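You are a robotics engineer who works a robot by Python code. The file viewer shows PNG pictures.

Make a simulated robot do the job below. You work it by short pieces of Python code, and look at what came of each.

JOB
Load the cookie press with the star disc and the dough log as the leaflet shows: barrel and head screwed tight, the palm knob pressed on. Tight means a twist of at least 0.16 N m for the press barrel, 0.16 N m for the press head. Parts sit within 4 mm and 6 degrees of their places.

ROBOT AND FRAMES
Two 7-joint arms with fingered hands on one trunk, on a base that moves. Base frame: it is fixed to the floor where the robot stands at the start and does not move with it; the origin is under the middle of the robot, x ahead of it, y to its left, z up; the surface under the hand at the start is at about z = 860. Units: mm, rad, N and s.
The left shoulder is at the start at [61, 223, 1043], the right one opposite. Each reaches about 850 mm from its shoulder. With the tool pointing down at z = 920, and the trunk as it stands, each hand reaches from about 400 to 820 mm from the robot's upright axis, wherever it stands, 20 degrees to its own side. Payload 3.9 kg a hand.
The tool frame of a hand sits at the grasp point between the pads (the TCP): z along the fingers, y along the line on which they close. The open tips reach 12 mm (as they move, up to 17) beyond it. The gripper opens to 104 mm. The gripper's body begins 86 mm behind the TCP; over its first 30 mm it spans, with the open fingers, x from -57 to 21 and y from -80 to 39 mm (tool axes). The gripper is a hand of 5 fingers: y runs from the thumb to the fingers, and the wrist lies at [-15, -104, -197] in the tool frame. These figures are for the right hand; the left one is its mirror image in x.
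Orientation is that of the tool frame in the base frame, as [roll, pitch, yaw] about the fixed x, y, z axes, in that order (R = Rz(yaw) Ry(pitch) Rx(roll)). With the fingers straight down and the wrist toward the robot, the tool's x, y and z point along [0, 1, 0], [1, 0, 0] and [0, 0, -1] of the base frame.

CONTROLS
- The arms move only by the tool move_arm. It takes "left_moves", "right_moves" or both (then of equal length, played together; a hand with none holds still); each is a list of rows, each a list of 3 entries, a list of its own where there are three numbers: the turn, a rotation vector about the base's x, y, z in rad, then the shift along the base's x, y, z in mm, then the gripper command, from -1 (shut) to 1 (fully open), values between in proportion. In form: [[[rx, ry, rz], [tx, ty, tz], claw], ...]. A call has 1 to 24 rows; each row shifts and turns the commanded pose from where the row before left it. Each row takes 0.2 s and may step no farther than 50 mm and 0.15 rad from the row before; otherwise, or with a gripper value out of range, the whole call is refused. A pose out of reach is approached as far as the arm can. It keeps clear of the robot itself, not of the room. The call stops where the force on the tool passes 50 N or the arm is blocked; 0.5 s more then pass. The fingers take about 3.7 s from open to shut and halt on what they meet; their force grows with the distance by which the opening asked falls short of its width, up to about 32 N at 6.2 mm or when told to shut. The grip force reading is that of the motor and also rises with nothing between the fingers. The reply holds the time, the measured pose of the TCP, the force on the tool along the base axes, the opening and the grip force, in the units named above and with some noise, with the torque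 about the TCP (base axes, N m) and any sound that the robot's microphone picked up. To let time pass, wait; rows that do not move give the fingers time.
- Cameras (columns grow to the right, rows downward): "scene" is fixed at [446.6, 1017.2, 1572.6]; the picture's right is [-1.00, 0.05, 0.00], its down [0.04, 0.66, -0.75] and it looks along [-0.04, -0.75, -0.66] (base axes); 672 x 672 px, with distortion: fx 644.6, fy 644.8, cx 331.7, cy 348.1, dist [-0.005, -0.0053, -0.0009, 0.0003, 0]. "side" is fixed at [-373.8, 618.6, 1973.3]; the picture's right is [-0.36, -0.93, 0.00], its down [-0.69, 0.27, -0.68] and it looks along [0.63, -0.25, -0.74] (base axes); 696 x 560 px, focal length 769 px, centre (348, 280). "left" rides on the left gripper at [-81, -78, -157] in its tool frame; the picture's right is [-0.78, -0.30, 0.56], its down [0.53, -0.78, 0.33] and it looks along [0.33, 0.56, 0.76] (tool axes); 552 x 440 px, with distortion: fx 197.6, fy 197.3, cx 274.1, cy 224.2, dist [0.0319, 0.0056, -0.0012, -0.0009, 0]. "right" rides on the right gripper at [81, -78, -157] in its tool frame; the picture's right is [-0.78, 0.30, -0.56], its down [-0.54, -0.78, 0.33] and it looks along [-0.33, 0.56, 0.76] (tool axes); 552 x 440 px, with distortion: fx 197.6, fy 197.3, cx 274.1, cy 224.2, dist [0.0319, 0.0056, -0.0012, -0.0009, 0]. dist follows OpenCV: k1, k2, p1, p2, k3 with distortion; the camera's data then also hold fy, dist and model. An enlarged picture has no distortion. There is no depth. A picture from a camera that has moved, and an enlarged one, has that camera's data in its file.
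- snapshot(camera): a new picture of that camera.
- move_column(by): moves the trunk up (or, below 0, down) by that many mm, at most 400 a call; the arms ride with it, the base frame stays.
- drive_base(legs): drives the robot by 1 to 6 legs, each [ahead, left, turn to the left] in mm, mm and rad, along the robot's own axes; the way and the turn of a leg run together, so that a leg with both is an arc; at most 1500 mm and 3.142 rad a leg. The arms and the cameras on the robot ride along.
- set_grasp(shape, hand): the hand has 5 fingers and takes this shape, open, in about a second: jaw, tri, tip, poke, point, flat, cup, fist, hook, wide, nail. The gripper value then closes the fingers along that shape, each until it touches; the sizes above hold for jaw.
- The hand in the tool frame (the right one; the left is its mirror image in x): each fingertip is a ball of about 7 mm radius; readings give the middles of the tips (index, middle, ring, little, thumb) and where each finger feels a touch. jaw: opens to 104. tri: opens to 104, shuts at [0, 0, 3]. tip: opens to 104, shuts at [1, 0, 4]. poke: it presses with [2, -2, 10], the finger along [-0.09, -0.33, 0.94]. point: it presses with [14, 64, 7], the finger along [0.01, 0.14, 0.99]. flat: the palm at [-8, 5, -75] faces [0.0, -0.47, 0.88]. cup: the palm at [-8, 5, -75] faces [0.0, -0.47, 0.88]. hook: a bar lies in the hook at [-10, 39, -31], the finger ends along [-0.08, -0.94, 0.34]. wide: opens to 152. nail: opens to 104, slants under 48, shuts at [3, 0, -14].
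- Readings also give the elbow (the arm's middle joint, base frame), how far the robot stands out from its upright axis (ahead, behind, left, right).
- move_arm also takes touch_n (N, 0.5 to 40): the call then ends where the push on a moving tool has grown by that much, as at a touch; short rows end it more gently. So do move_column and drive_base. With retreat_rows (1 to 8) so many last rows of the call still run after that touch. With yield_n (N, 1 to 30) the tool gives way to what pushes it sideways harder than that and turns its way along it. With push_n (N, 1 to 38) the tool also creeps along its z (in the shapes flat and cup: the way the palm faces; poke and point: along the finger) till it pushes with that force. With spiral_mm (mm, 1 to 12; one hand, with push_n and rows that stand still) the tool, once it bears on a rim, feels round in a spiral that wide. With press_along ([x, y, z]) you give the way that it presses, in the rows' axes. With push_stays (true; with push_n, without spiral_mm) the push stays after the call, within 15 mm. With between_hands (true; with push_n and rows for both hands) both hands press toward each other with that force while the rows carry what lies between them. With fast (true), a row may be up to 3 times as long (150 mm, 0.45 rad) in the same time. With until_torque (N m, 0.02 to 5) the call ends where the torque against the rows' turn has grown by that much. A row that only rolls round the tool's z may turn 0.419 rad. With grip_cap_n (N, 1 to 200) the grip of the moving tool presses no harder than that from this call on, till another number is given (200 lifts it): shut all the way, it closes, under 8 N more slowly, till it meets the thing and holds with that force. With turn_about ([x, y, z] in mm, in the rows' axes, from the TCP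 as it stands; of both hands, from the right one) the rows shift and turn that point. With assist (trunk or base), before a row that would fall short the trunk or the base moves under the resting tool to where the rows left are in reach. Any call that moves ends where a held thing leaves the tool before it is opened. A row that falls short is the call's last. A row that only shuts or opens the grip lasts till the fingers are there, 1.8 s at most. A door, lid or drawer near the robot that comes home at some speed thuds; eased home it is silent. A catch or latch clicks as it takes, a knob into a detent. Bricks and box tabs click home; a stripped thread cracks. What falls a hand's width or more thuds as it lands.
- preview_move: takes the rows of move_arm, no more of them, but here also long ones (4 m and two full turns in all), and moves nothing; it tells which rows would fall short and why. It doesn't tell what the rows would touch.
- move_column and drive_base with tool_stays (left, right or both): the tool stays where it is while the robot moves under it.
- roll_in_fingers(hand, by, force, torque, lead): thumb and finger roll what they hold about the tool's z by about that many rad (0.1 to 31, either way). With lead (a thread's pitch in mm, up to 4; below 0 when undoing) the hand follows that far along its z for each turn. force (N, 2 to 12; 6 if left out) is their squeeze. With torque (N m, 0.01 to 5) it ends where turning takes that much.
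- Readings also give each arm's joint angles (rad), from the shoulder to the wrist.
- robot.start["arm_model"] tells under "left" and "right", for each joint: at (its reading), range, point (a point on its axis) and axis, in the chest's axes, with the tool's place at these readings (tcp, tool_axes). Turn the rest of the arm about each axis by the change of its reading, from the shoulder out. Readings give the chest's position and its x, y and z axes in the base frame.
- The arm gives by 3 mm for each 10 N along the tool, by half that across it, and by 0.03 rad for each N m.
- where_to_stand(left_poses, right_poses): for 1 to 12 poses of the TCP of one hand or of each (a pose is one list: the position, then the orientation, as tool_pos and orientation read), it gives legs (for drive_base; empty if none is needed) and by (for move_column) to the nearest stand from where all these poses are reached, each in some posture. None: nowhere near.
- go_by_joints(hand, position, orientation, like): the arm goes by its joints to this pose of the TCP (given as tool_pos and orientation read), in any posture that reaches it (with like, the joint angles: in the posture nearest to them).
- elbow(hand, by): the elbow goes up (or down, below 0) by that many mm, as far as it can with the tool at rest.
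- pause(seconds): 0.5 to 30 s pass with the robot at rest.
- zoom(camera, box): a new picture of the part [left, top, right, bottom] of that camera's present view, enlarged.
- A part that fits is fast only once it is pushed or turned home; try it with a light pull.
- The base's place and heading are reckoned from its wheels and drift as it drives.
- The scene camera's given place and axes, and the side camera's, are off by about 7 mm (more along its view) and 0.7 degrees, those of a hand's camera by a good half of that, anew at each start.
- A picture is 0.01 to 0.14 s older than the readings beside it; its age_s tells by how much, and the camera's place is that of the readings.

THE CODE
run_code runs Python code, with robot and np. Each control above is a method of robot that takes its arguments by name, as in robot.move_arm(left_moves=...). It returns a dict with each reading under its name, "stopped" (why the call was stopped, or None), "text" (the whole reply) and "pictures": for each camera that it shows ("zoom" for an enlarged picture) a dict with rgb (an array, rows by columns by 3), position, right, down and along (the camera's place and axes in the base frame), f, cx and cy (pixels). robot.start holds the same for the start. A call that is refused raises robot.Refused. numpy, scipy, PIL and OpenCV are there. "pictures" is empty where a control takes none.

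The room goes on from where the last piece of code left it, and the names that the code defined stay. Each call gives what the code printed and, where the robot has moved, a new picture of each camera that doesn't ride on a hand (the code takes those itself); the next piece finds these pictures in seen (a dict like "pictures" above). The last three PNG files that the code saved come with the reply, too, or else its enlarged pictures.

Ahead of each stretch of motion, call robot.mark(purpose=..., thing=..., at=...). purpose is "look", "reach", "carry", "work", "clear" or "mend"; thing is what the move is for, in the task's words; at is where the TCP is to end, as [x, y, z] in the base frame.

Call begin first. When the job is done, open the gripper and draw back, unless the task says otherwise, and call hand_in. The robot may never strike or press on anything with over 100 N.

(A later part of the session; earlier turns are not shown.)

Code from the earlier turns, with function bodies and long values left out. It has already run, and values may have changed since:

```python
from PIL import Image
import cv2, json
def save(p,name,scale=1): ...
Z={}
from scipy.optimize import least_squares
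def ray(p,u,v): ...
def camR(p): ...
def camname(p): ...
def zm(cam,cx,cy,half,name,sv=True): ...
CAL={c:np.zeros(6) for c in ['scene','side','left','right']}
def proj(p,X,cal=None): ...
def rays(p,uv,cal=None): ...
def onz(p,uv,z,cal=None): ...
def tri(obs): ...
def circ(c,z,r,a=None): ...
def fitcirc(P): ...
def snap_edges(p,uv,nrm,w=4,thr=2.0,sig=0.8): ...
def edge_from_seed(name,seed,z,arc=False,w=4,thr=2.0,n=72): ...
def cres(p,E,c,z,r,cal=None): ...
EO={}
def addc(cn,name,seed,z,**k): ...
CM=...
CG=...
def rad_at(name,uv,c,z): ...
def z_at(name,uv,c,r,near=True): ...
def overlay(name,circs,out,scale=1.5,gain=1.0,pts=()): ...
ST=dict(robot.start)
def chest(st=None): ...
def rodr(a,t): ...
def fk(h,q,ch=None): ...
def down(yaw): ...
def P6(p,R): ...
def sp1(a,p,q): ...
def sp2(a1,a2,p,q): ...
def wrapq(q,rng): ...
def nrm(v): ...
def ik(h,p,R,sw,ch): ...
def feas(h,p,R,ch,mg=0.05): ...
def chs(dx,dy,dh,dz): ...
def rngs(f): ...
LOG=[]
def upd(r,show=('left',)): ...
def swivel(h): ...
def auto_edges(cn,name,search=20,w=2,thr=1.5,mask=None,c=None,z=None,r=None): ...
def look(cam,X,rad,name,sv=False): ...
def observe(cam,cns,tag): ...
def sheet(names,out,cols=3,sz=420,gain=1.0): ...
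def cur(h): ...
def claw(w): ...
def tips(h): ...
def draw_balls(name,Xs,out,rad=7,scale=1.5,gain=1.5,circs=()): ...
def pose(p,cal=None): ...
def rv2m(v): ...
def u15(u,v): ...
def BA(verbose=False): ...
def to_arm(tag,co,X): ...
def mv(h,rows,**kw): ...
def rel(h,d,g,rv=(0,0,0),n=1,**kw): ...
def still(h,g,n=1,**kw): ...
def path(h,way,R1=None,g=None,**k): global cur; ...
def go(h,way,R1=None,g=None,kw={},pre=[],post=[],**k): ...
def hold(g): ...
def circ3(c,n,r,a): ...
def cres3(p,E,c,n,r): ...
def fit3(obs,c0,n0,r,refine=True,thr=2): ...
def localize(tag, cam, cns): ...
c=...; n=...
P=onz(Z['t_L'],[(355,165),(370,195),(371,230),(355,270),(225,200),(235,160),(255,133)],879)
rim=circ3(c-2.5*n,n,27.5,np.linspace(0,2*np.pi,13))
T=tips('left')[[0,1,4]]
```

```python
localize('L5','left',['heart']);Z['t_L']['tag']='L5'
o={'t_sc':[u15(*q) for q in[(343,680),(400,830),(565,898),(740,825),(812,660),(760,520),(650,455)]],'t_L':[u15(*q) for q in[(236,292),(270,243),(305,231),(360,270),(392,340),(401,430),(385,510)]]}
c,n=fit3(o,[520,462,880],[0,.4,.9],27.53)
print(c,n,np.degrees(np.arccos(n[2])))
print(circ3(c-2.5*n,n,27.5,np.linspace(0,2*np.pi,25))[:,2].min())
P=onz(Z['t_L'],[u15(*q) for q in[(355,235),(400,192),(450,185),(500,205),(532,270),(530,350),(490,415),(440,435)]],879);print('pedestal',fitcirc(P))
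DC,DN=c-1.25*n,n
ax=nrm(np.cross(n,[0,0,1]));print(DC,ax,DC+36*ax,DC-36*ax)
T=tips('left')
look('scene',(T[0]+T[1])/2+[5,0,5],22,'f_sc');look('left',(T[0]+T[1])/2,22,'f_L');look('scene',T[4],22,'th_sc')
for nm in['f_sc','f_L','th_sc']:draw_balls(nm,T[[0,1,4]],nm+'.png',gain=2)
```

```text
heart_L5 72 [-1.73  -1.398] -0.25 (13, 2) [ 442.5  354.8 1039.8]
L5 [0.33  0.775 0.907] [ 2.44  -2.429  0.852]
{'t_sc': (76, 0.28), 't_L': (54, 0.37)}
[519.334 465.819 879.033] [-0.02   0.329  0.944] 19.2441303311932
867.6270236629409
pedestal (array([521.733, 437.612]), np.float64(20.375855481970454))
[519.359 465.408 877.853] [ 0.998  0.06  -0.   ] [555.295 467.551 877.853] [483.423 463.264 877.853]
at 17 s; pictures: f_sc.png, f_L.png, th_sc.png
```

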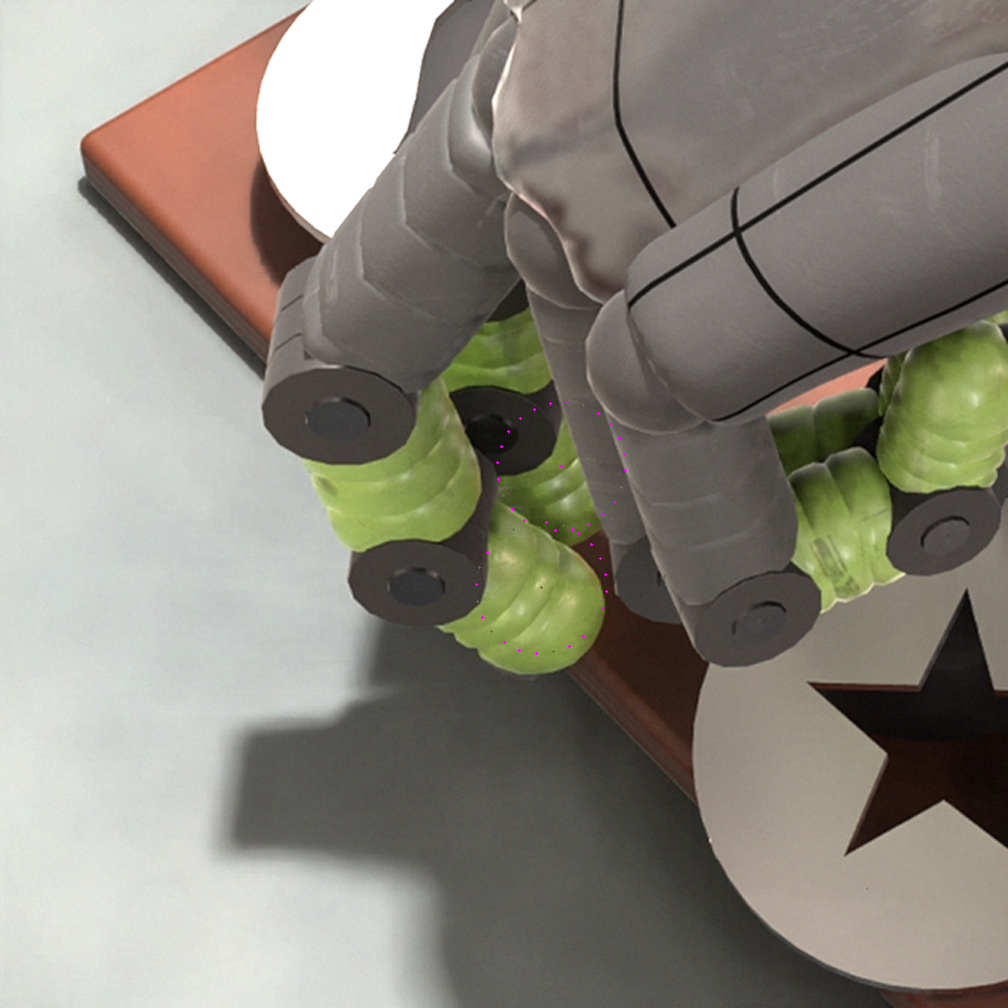

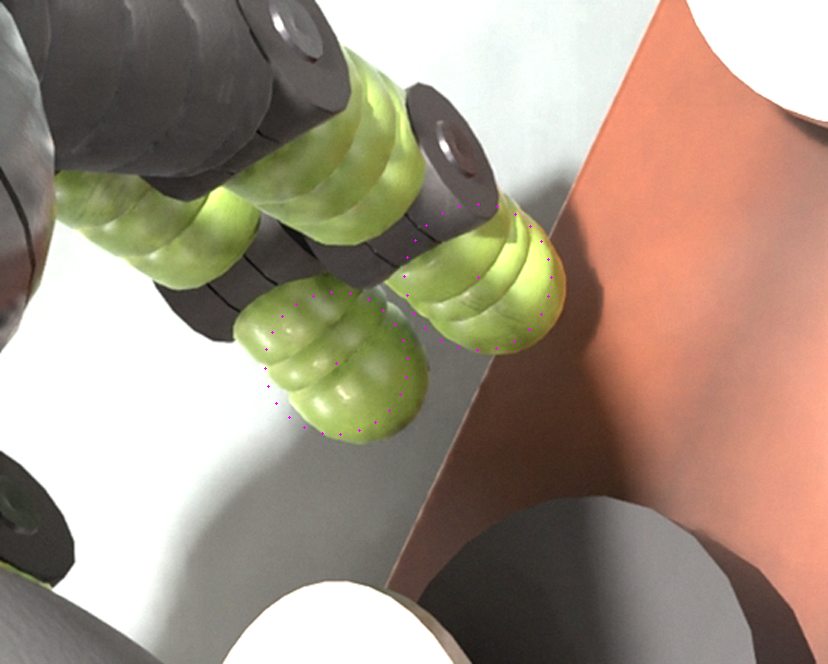

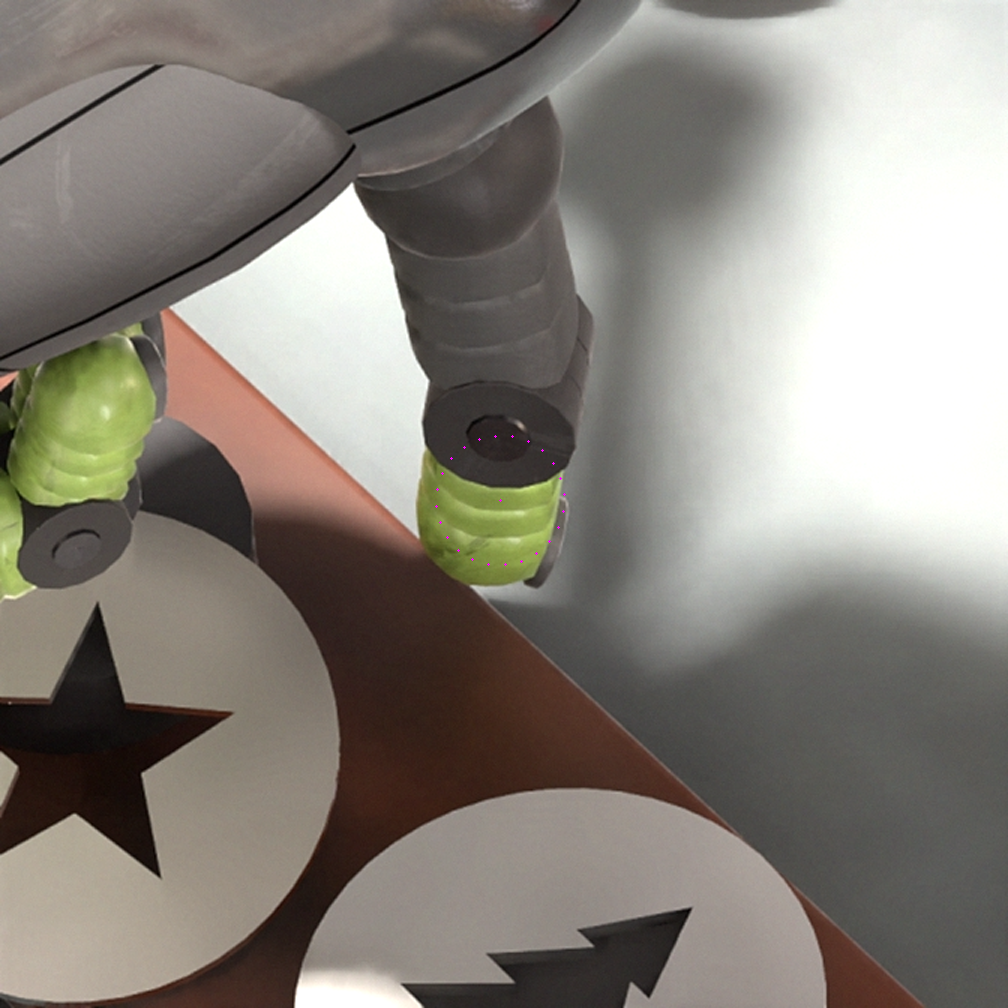

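```python
Z['f_L']['tag']='L5'
def ballfit(obs,x0):
    def res(x):
        out=[]
        for nm,E in obs.items():
            o,d=rays(Z[nm],[u15(*q) for q in E]);d/=np.linalg.norm(d,axis=1)[:,None]
            out.append(np.linalg.norm(np.cross(x[:3]-o,d),axis=1)-x[3])
        return np.concatenate(out)
    s=least_squares(res,[*x0,7]);return s.x,np.abs(s.fun).max()
p,R=cur('left')
b,e=ballfit({'f_sc':[(578,553),(600,583),(604,612),(590,648),(560,669),(530,674),(500,667)],'f_L':[(410,322),(427,360),(425,398),(400,430),(360,444),(320,432),(295,408)]},T[1]);print('middle',b,e,(b[:3]-p)@R)
b,e=ballfit({'f_sc':[(575,545),(598,535),(550,543)],'f_L':[(540,225),(560,262),(565,295),(548,332),(505,354),(460,345),(430,322)]},T[0]);print('index',b,e,(b[:3]-p)@R)
print('DIP face',onz(Z['f_sc'],[u15(416,586)],887), 'PIP',onz(Z['f_sc'],[u15(337,418)],910))
for l in LOG[2:]:print(l['left_gripper_width'],np.array(l['left_fingertips'])[[0,1,4]].tolist())
print(robot.move_arm.__doc__)
```

```text
middle [564.895 445.793 879.34    7.197] 0.2023645065154298 [ 9.824 45.17   5.232]
index [564.179 428.423 879.527   7.019] 0.5550573385216291 [-7.547 44.502  5.062]
DIP face [[576.693 448.48  887.   ]] PIP [[582.499 444.243 910.   ]]
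101.9 [[-8.1, 57.6, 3.4], [8.1, 59.3, 4.0], [-0.4, -58.9, 1.8]]
71.4 [[-8.9, 42.9, 3.5], [9.7, 43.1, 4.9], [0.2, -43.5, 2.8]]
71.4 [[-8.9, 42.9, 3.5], [9.7, 43.1, 4.9], [0.2, -43.5, 2.8]]
63.2 [[-8.6, 39.3, 4.1], [7.8, 39.0, 3.9], [0.0, -40.0, 2.7]]
41.9 [[-9.7, 26.4, 3.3], [9.0, 26.5, 2.8], [-1.2, -25.7, 1.5]]
73.0 [[-8.7, 43.7, 3.8], [8.7, 44.5, 3.3], [0.1, -45.4, 2.6]]
None
at 17 s; pictures: none, as the robot has not moved
```

```python
y=rodr(DN,np.radians(7))@ax;z=-DN;R=np.stack([np.cross(y,z),y,z],1)
Rg=R@rodr(np.array([1.,0,0]),np.radians(-1.5))
print('thumb and finger heights over disc plane',(Rg@[0,-34.7,3.8])@DN,(Rg@[0,33.6,5.1])@DN)
pg=DC-Rg@np.array([0.9,0.8,4.8]);print(pg)
robot.mark(purpose='mend',thing='star disc',at=pg.tolist())
rows=path('left',[pg],Rg,claw(72),step=12,rstep=0.08)
rows[-1][2]=claw(60);rows.append(hold(claw(60)))
print(robot.preview_move(left_moves=rows)['text'])
r=mv('left',rows)
print(ST['left_fingertips'])
T=tips('left')
for t in T[[0,1,4]]:
    d=t-DC;h=d@DN;print('tip over mid plane',h,'radial',np.linalg.norm(d-h*DN))
localize('L6','left',['heart'])
look('scene',DC,58,'t_sc');draw_balls('t_sc',T[[0,1,4]],'b.png',gain=2)
look('left',DC,48,'t_L');draw_balls('t_L',T[[0,1,4]],'c.png',gain=2);Z['t_L']['tag']='L6'
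look('side',DC,58,'t_sd');draw_balls('t_sd',T[[0,1,4]],'a.png',gain=2)
```

```text
thumb and finger heights over disc plane -4.707037941190316 -4.218706894230804
[518.514 465.983 882.695]
every row is in reach
left fingertips at the last pose, as now bent (base frame): [[562.0, 465.0, 880.0], [559.0, 481.0, 874.0], [504.0, 506.0, 927.0], [500.0, 518.0, 929.0], [473.0, 457.0, 880.0]]
t 19.0 stopped None ["left joints allow a turn about the tool's z of: [0.349, -2.269]"]
  left [517.1, 465.8, 882.6] [-3.123, 0.332, 1.764] F [-0.5, -0.3, 0.2] T [-0.01, 0.01, -0.01] w 56.9 g 0.1 elbow [130.3, 654.6, 1103.0] sw 76 q [0.78, 0.935, -0.974, 1.557, 0.89, -0.815, 0.909]
   {"left joints allow a turn about the tool's z of": [0.349, -2.269]}
  meas-cmd [-1.414 -0.183 -0.095] [0.001 0.002 0.004]
[[-7.9, 36.3, 4.5], [8.7, 36.1, 4.2], [24.6, -7.6, -55.9], [35.6, -7.7, -61.2], [0.0, -34.4, 2.6]]
tip over mid plane 1.0675041137019283 radial 35.141498207967565
tip over mid plane 1.380528684732996 radial 34.762080674535596
tip over mid plane 1.1846837387287044 radial 36.67951368371838
heart_L6 72 [ 0.3   -0.845] -0.04 (4, -3) [ 449.4  426.8 1058.6]
L6 [-0.556  0.698  0.295] [ 0.968 -0.249  0.484]
at 19 s; pictures: scene, side, b.png, c.png, a.png
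```

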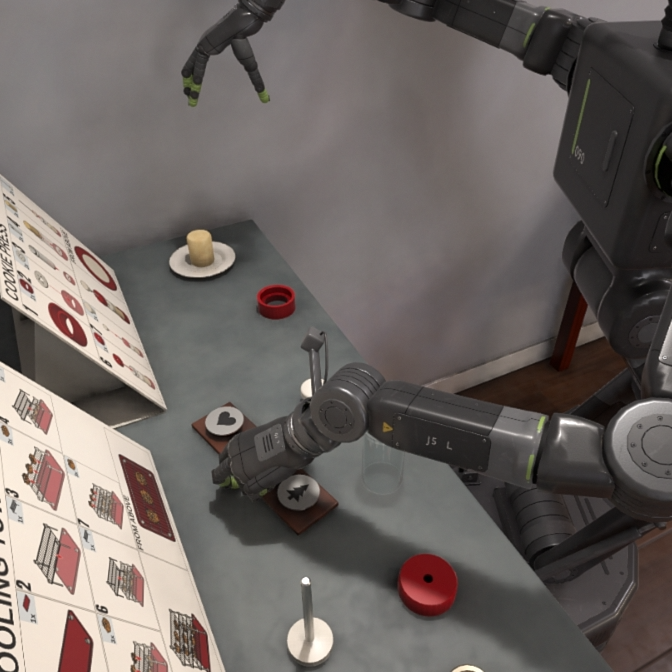

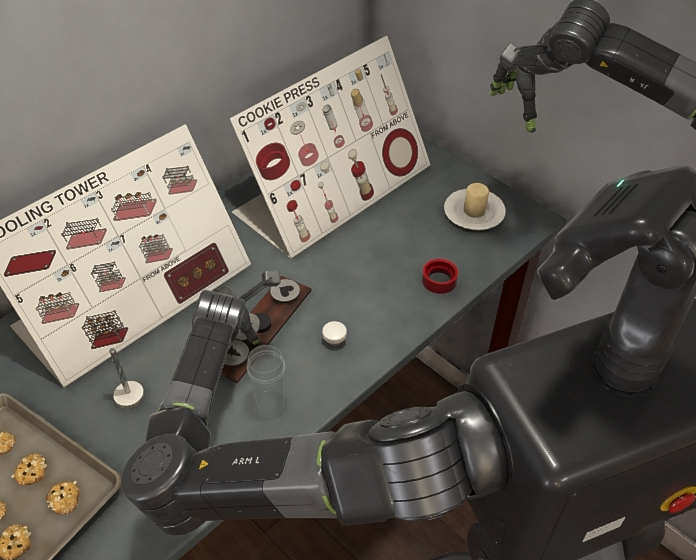

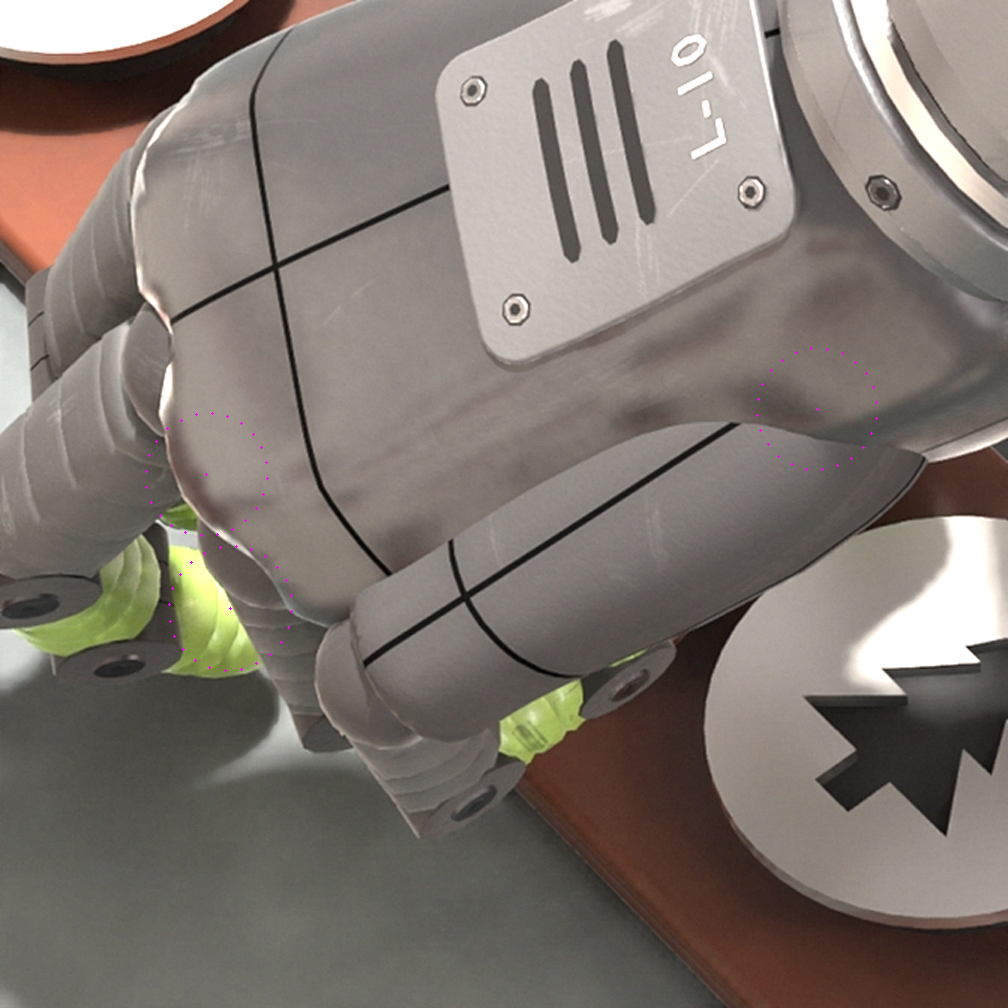

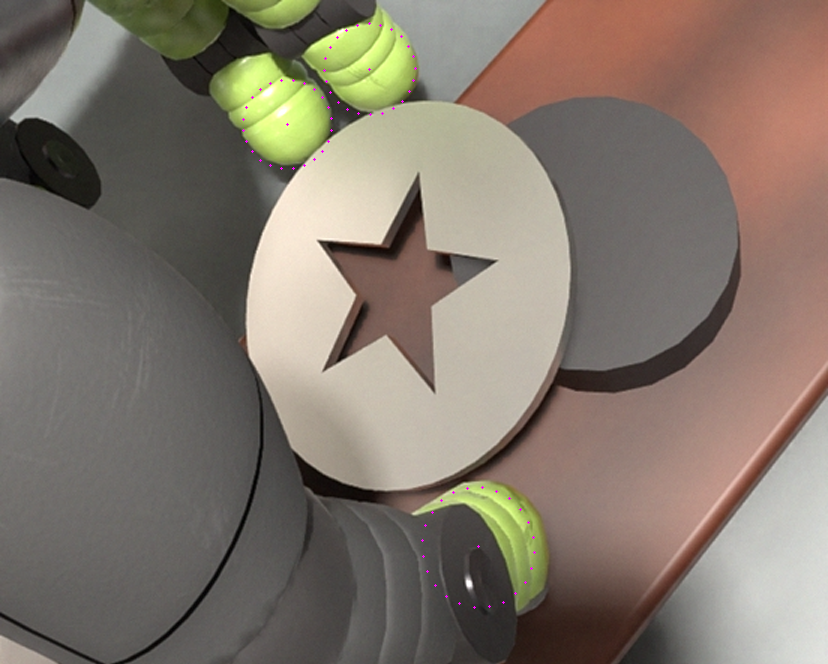

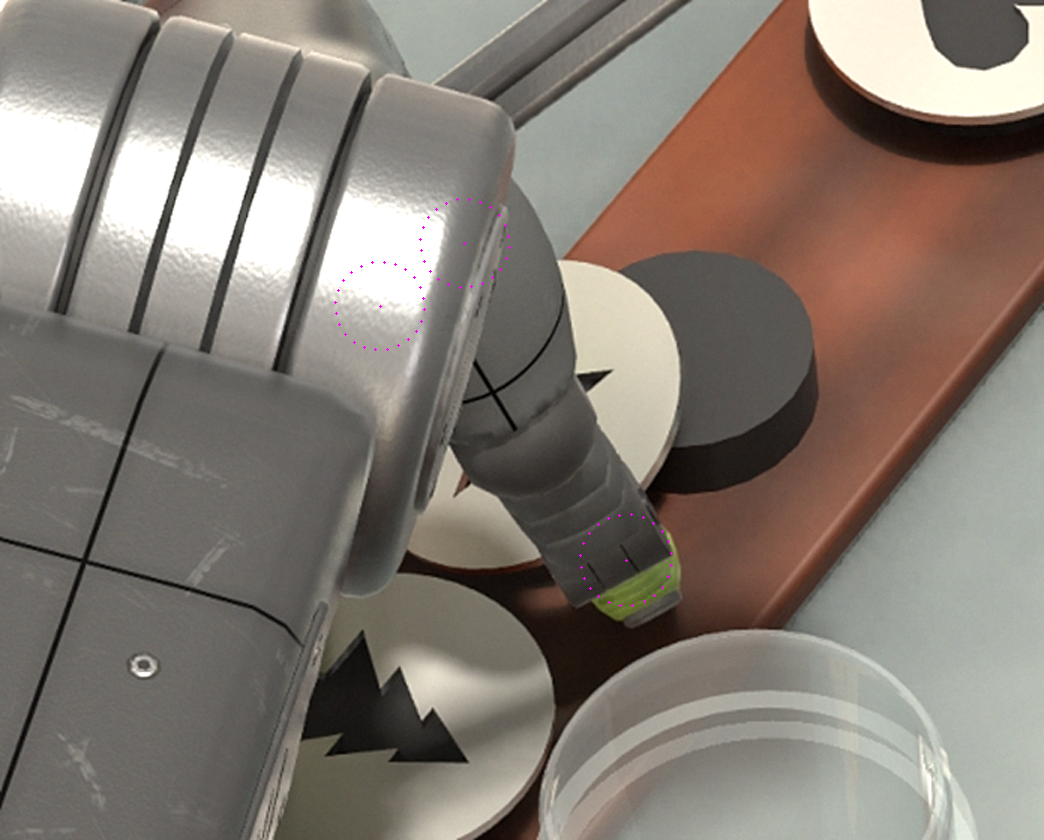

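```python
r=still('left',claw(52),grip_cap_n=3)
print(ST['left_fingertips'])
def disc_in_hand(tag,c0,n0,out='c.png'):
    look('left',c0,48,'t_L');p=Z['t_L']
    a=np.linspace(0,2*np.pi,61)[:-1];uv=proj(p,circ3(c0,n0,27.53,a));t=proj(p,circ3(c0,n0,27.53,a+1e-3))-uv;t/=np.linalg.norm(t,axis=1)[:,None]
    E=snap_edges(p,uv,np.c_[t[:,1],-t[:,0]],10,4)
    x=np.r_[c0,n0[0]/n0[2],n0[1]/n0[2]];N=lambda x:nrm(np.array([x[3],x[4],1.]))
    x=least_squares(lambda x:cres3(p,E,x[:3],N(x),27.53),x,loss='cauchy',f_scale=1,x_scale=[1,1,1,.03,.03]).x
    E=E[np.abs(cres3(p,E,x[:3],N(x),27.53))<1.5]
    c,n=fit3({'t_L':E},x[:3],N(x),27.53)
    pp,R=cur('left');print('disc',c,n,'in tool',(c-1.25*n-pp)@R,n@R)
    draw_balls('t_L',tips('left')[[0,1,4]],out,gain=1.6);return c,n
c,n=disc_in_hand('L7',DC+1.25*DN,DN)
```

```text
t 20.0 stopped None ["left joints allow a turn about the tool's z of: [0.349, -2.269]"]
  left [517.3, 465.8, 882.8] [-3.123, 0.332, 1.762] F [-0.6, 0.2, -0.4] T [-0.03, 0.02, 0.01] w 52.3 g 0.0 elbow [128.1, 654.9, 1102.8] sw 76 q [0.78, 0.935, -0.974, 1.557, 0.89, -0.815, 0.908]
   {'left_mean force': [0.2, 0.0, 0.07], 'left_touch': [[-7.1, 28.1, 5.3], [8.4, 26.4, 5.1], None, None, [-1.1, -27.0, 3.6]], "left joints allow a turn about the tool's z of": [0.349, -2.269]}
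  meas-cmd [-1.214 -0.183  0.105] [0.001 0.002 0.002]
[[-9.4, 33.3, 4.1], [8.9, 33.6, 4.0], [24.6, -7.6, -55.9], [37.0, -8.2, -62.6], [0.1, -32.8, 3.0]]
{'t_L': (75, 0.21)}
disc [519.719 464.825 878.108] [-0.014  0.335  0.942] in tool [0.181 2.241 6.105] [ 0.006  0.031 -0.999]
at 20 s; pictures: scene, side, c.png
```

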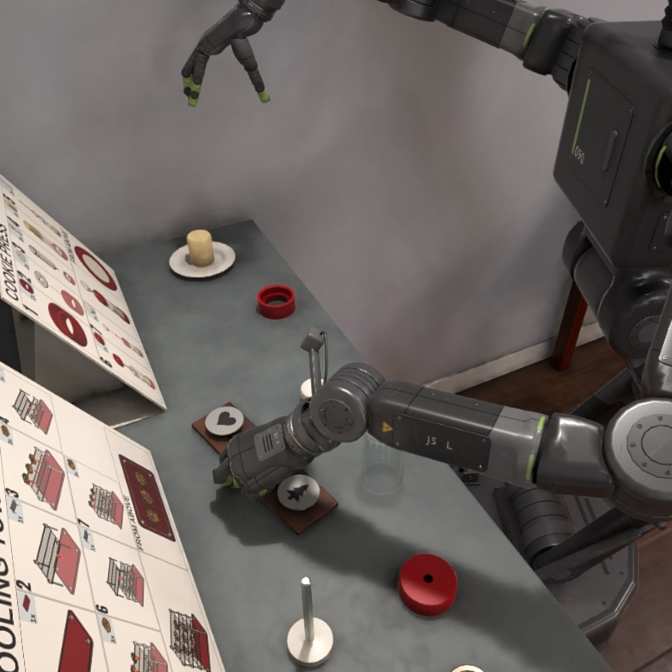

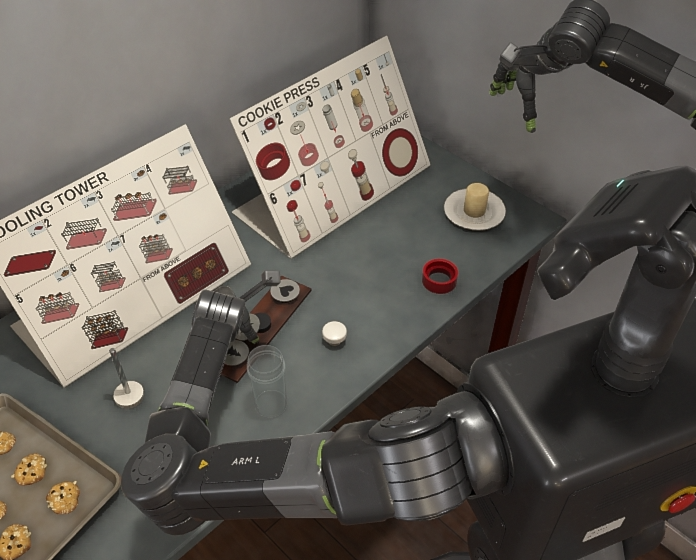

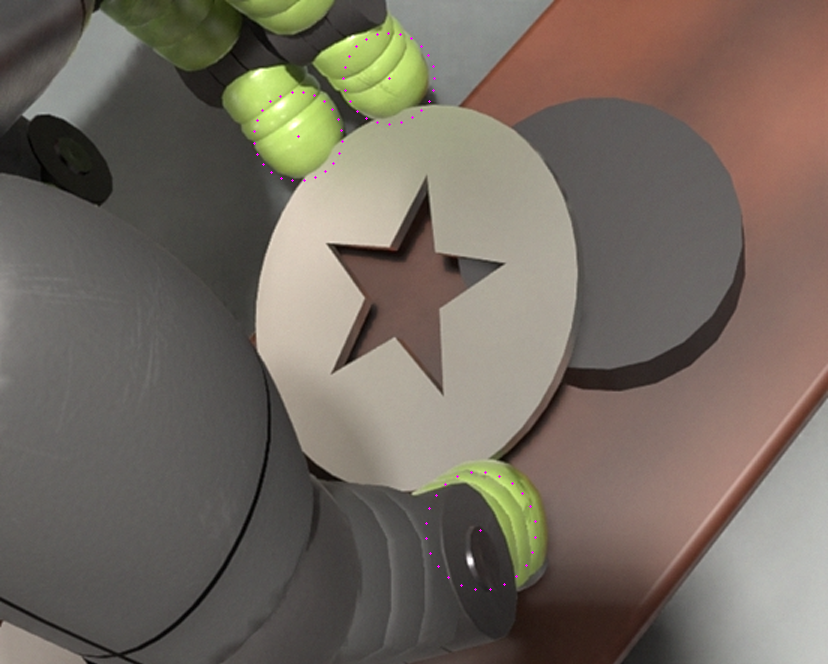

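```python
r=still('left',claw(49),n=2,grip_cap_n=3)
print(ST['left_fingertips'])
c,n=disc_in_hand('L7',c,n)
```

```text
t 20.9 stopped None ["left joints allow a turn about the tool's z of: [0.349, -2.269]"]
  left [517.4, 465.8, 882.8] [-3.123, 0.332, 1.762] F [-0.1, -0.3, -0.1] T [-0.01, 0.01, -0.01] w 50.5 g 2.5 elbow [128.1, 654.9, 1102.8] sw 76 q [0.78, 0.935, -0.974, 1.557, 0.89, -0.815, 0.908]
   {'left_mean force': [-0.18, 0.07, 0.24], 'left_touch': [[-7.4, 27.4, 3.9], [7.5, 26.7, 4.9], None, None, [-1.2, -27.6, 3.1]], "left joints allow a turn about the tool's z of": [0.349, -2.269]}
  meas-cmd [-1.114 -0.183  0.105] [0.001 0.002 0.002]
[[-9.1, 32.9, 3.8], [9.2, 32.0, 3.6], [25.0, -7.1, -59.6], [36.2, -7.0, -66.3], [0.1, -32.8, 3.0]]
{'t_L': (71, 0.25)}
disc [519.737 464.76  876.647] [-0.031  0.329  0.944] in tool [0.616 2.197 7.504] [ 0.003  0.013 -1.   ]
at 21 s; pictures: scene, side, c.png
```

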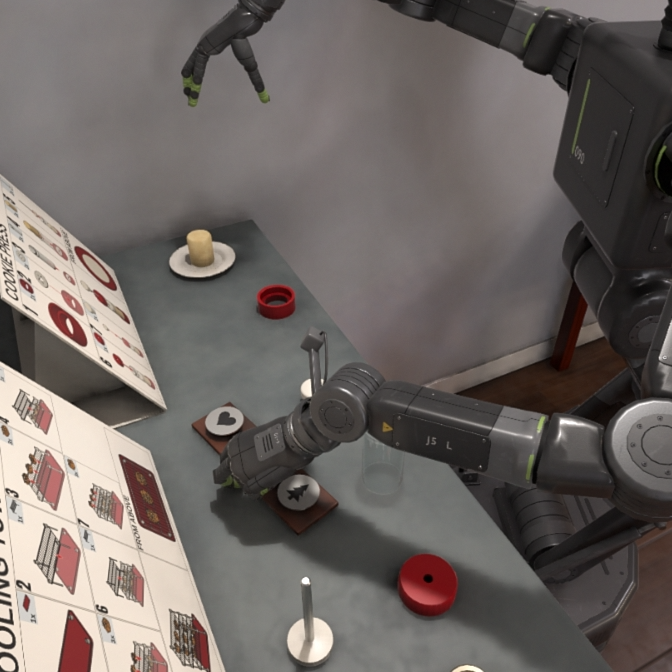

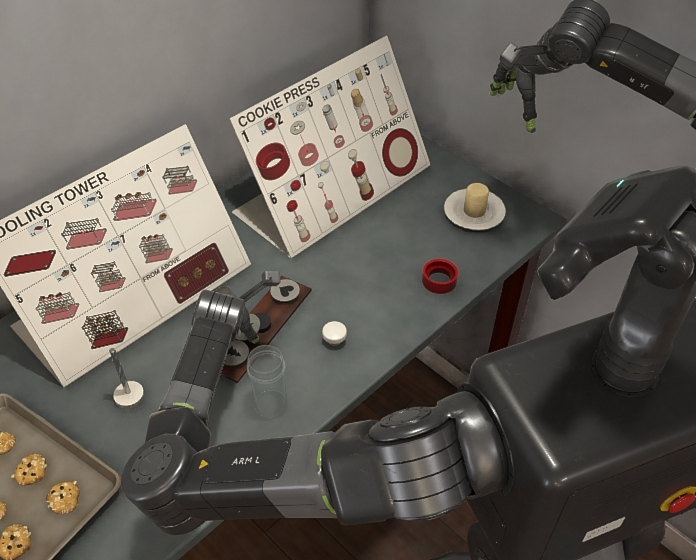

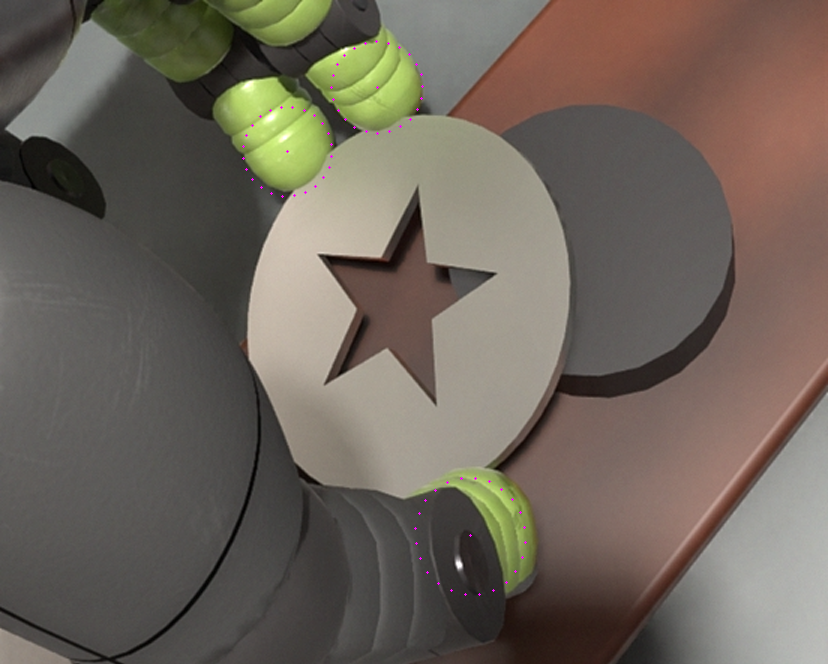

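```python
GD=claw(49)
Rl=down(0.1)@rodr(np.array([1.,0,0]),np.radians(-1.2))
robot.mark(purpose='carry',thing='star disc',at=[505,77,900])
r=go('left',[[518.5,467,900],[518,440,915]],Rl,GD,step=12,rstep=0.09,blend=12,rspan=(0.15,1))
print(ST['left_fingertips'])
p,R=cur('left');c,n=disc_in_hand('L7',p+R@[0.4,2,5],R@[0,.02,-1])
```

```text
t 22.9 stopped None ["left joints allow a turn about the tool's z of: [2.269, -2.443]"]
  left [515.1, 440.3, 914.6] [3.123, 0.0, 1.669] F [-0.3, -0.2, 0.8] T [0.01, 0.05, -0.01] w 50.5 g 3.0 elbow [165.9, 626.5, 1107.8] sw 73 q [0.922, 0.834, -1.061, 1.676, 0.635, -1.168, 0.918]
   {'left_touch': [[-6.6, 26.8, 5.2], [7.5, 27.0, 4.9], None, None, [-1.1, -27.3, 4.1]], "left joints allow a turn about the tool's z of": [2.269, -2.443]}
  meas-cmd [-2.9  0.3 -0.4] [-0.     0.002 -0.002]
[[-8.6, 31.3, 3.2], [9.2, 32.0, 3.6], [26.0, -5.7, -59.9], [36.2, -7.0, -66.3], [0.1, -32.8, 3.0]]
{'t_L': (66, 0.23)}
disc [518.142 441.342 907.233] [ 0.    -0.029  1.   ] in tool [0.776 2.972 8.673] [-0.029  0.016 -0.999]
at 23 s; pictures: scene, side, c.png
```

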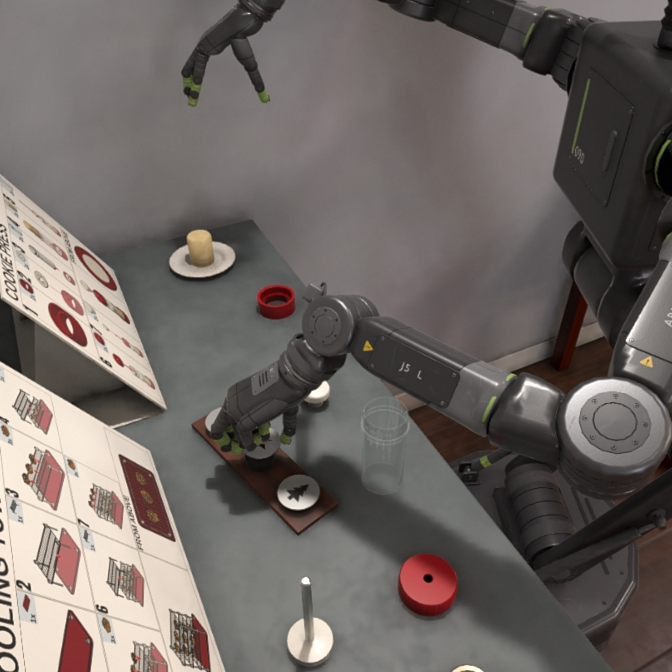

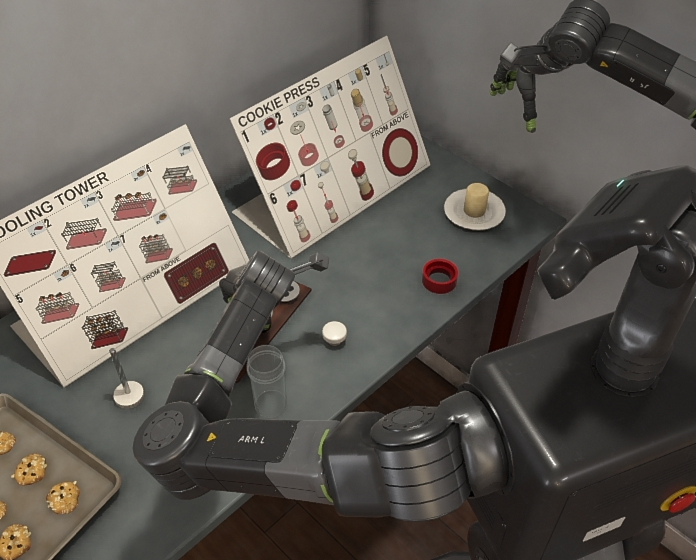

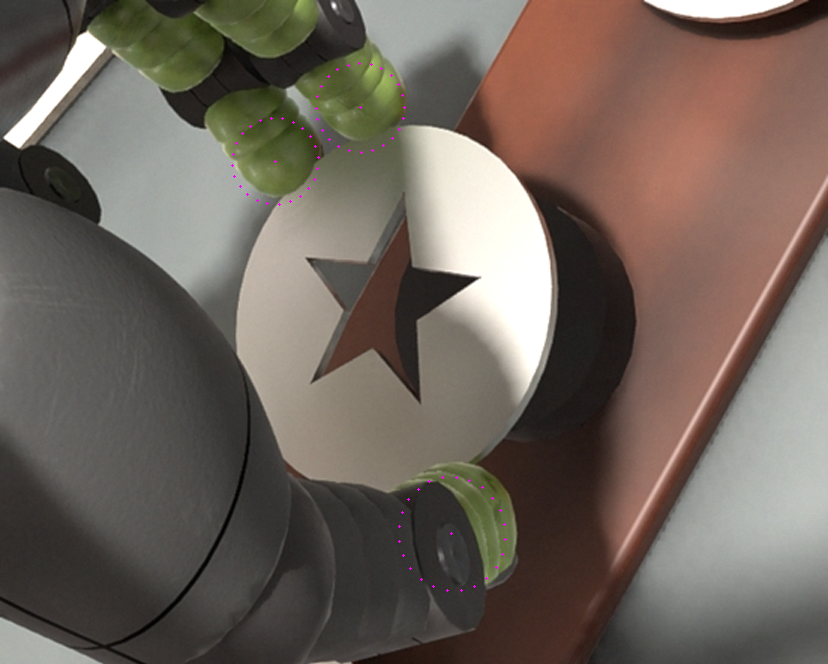

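```python
import os
print(sorted(os.listdir('.'))[-60:])
localize('L7','left',['heart']);Z['t_L']['tag']='L7'
p,R=cur('left')
look('scene',p,50,'t_sc');draw_balls('t_sc',tips('left')[[0,1,4]],'b.png',gain=2,circs=[(c[:2],c[2],27.53)])
print({k:v for k,v in Z['t_L'].items() if k in('f','cx','cy','position')},p+R@[-81,-78,-157])
```

```text
['.link', '.mark', '.new', '.shown', 'a.png', 'b.png', 'barrel_L0.png', 'barrel_sc.png', 'barrel_sd.png', 'c.png', 'disc_L0.png', 'disc_sc.png', 'disc_sd.png', 'disc_sd2.png', 'dough_R0.png', 'dough_sc.png', 'dough_sd.png', 'f_L.png', 'f_sc.png', 'head_L0.png', 'head_sc.png', 'head_sd.png', 'knob_L0.png', 'knob_sc.png', 'knob_sd.png', 'leaf_R0.png', 'leaf_end.png', 'left.png', 'now.json', 'pics', 'plunger_L0.png', 'plunger_sc.png', 'plunger_sd.png', 'printed.txt', 'right.png', 'ring_L0.png', 'ring_R0.png', 'ring_sc.png', 'ring_sd.png', 't_L.png', 't_sc.png', 't_sd.png', 'th_sc.png']
heart_L7 72 [-1.726 -0.325] -0.24 (6, 7) [ 444.2  351.6 1068.8]
L7 [ 0.359 -0.017  1.246] [ 1.077 -1.843 -0.08 ]
{'position': array([ 444.2,  351.6, 1068.8]), 'f': 853.0, 'cx': 231.1, 'cy': 22.4} [ 442.526  351.758 1070.123]
at 23 s; pictures: b.png
```

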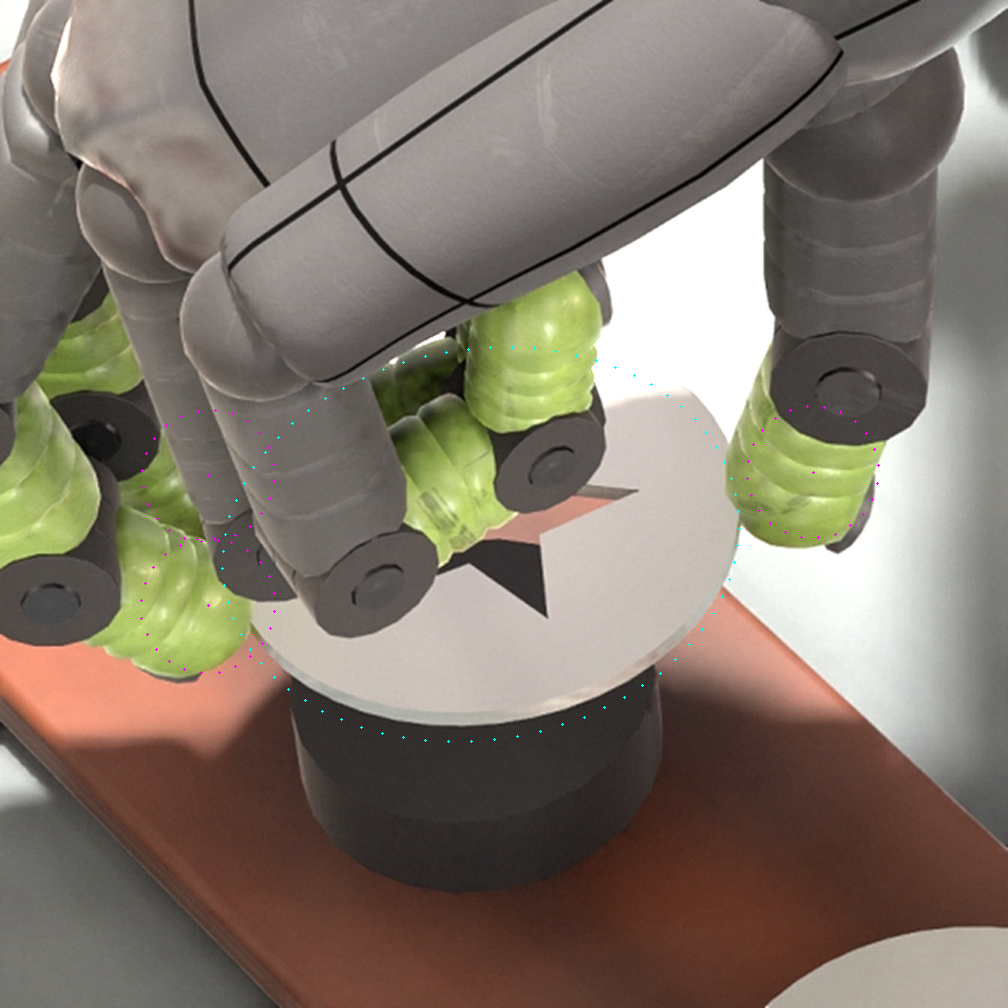

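```python
Rl=down(-0.1)@rodr(np.array([1.,0,0]),np.radians(-1.0))
r=go('left',[[517,380,940],[505,120,935],[504.5,77,910]],Rl,GD,step=36,blend=40)
print(ST['left_fingertips'])
rc=np.array(CG['ring'])
for cam,nm in[('left','d_L'),('right','d_R'),('scene','d_sc'),('side','d_sd')]:
    look(cam,[*rc,893],55,nm)
def big(nm,out,gain=1.6,scale=1.5):
    im=np.clip(np.asarray(Z[nm]['rgb']).astype(float)*gain,0,255).astype(np.uint8);Image.fromarray(cv2.resize(im,None,fx=scale,fy=scale,interpolation=cv2.INTER_CUBIC)).save(out)
big('d_L','a.png');big('d_R','b.png');big('d_sc','c.png')
```

```text
t 26.9 stopped None ["left joints allow a turn about the tool's z of: [1.745, -0.873]"]
  left [504.7, 80.0, 910.6] [3.12, -0.002, 1.47] F [0.0, -0.1, -0.1] T [-0.01, -0.01, -0.01] w 50.5 g 3.4 elbow [261.4, 378.7, 1088.8] sw 59 q [1.052, -0.005, -1.264, 1.281, 0.387, -1.358, 1.101]
   {'left_touch': [[-6.9, 26.7, 4.8], [8.4, 26.8, 4.9], None, None, [-1.4, -27.2, 4.7]], "left joints allow a turn about the tool's z of": [1.745, -0.873]}
  meas-cmd [0.2 3.  0.6] [ 0.002 -0.004 -0.001]
[[-8.6, 31.3, 3.2], [9.2, 32.0, 3.6], [26.0, -5.7, -59.9], [36.2, -7.0, -66.3], [0.1, -32.8, 3.0]]
at 27 s; pictures: scene, side, a.png, b.png, c.png
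```

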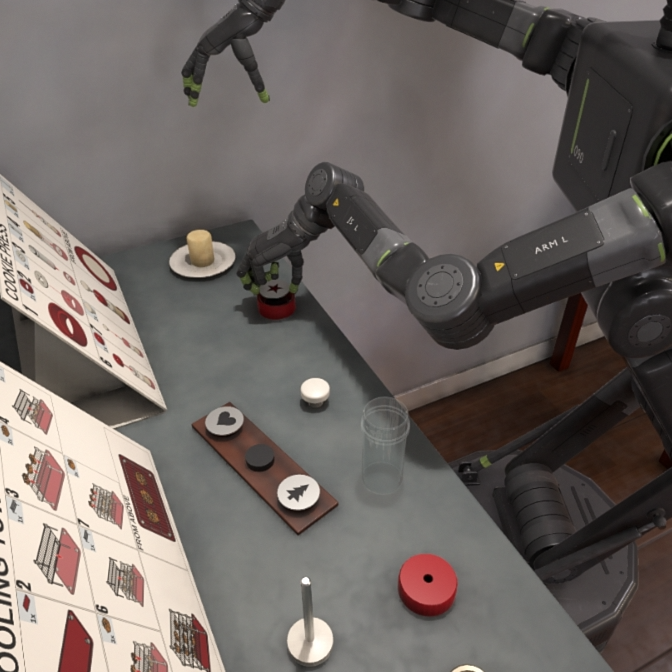

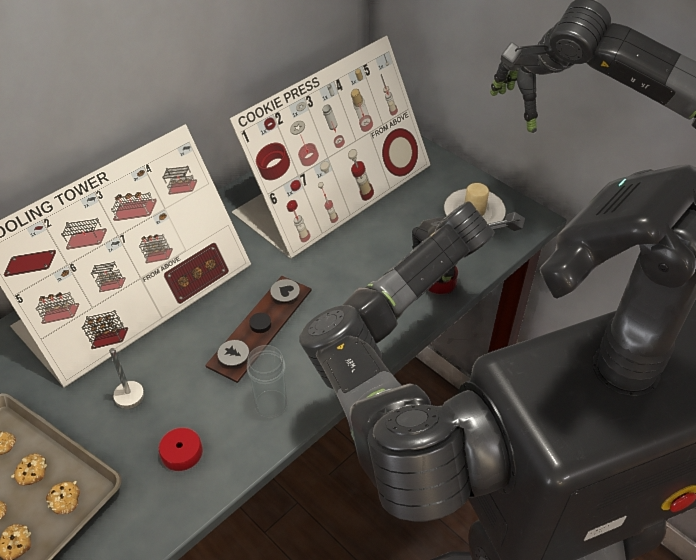

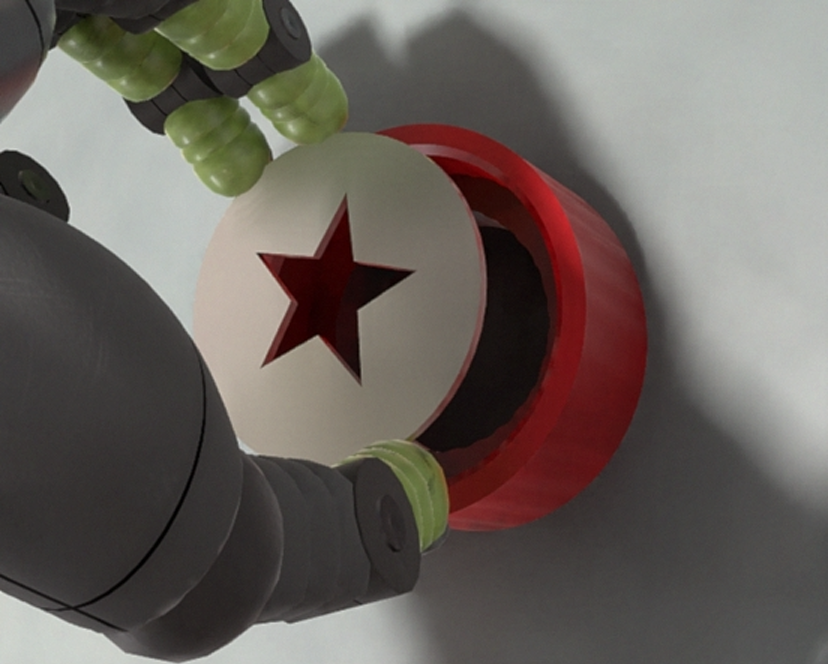

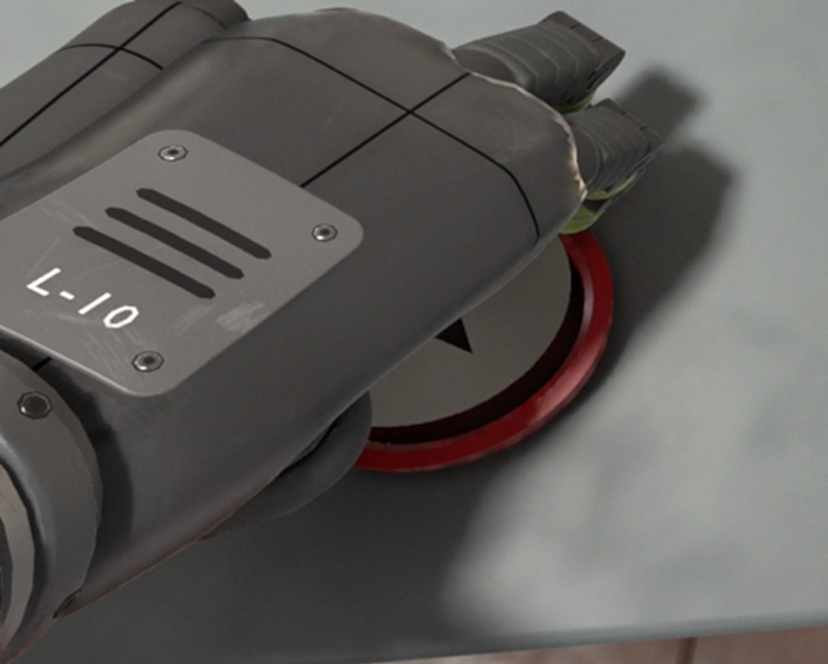

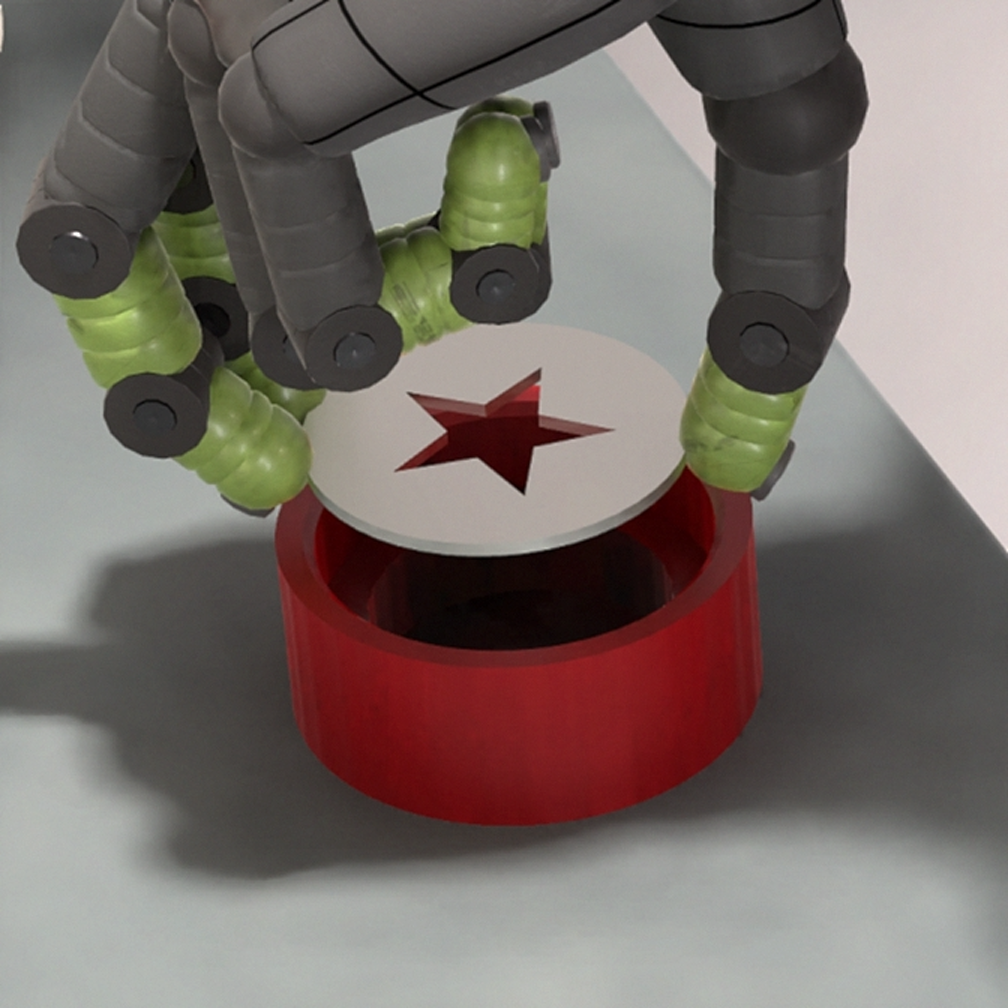

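```python
def snap_poly(nm,seed,c,z,r,w=3,thr=1.2):
    # edge points along the arc that the seed points span
    E,_,_=edge_from_seed(nm,[u15(*q) for q in seed],z,arc=True,w=w,thr=thr);return E
def loc_pic(nm,tag,items):
    Z[nm]['tag']=tag;CAL[tag]=np.zeros(6)
    def res(e):
        cal=dict(CAL);cal[tag]=e
        return np.concatenate([e/np.array([1,1,1,.003,.003,.003])]+[cres(Z[nm],E,np.array(c),z,r,cal) for E,c,z,r in items])
    s=least_squares(res,np.zeros(6),x_scale=[1,1,1,.003,.003,.003],loss='soft_l1');CAL[tag]=s.x;print(tag,s.x[:3],s.x[3:]*1000,'rms',s.fun[6:].std().round(2))
zt=CM['ring_top'][1];zb=CM['ring_bot'][1]
E1=snap_poly('d_L',[(385,131),(440,125),(510,152),(565,225),(586,320),(565,410),(510,485),(460,510)],rc,zt,34)
E2=snap_poly('d_L',[(605,225),(635,275),(648,345),(635,420),(585,490),(520,527),(470,530)],rc,zb,34)
loc_pic('d_L','L8',[(E1,rc,zt,34),(E2,rc,zb,33.95)])
E1=snap_poly('d_R',[(595,238),(612,290),(598,360),(540,425),(460,463),(370,471)],rc,zt,34)
loc_pic('d_R','R8',[(E1,rc,zt,34)])
o={'d_sc':[(325,393),(440,335),(530,323),(630,349),(678,395),(650,495),(580,532),(490,544),(400,535),(325,495)],
'd_L':[(285,150),(350,132),(420,152),(468,215),(480,290),(462,370),(420,428),(215,228),(194,300)],
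'd_R':[(562,245),(571,285),(555,340),(505,390),(440,419),(380,427)]}
c,n=fit3({k:[u15(*q) for q in v] for k,v in o.items()},[506,79,907],[0,0,1],27.53)
p,R=cur('left');print(c,n,'offset',c[:2]-rc,'in tool',(c-p)@R)
print('camera says TCP',Z['d_L']['position']-R@[-81,-78,-157])
```

```text
L8 [0.791 0.71  0.086] [ 2.308 -3.3    0.051] rms 0.17
R8 [ 0.418 -0.124  0.86 ] [-0.389 -2.085 -0.234] rms 0.91
{'d_sc': (59, 0.22), 'd_L': (55, 0.21), 'd_R': (16, 0.6)}
[506.379  79.913 905.519] [ 0.003 -0.022  1.   ] offset [1.159 2.689] in tool [0.072 1.569 5.116]
camera says TCP [504.741  78.81  909.483]
at 27 s; pictures: none, as the robot has not moved
```

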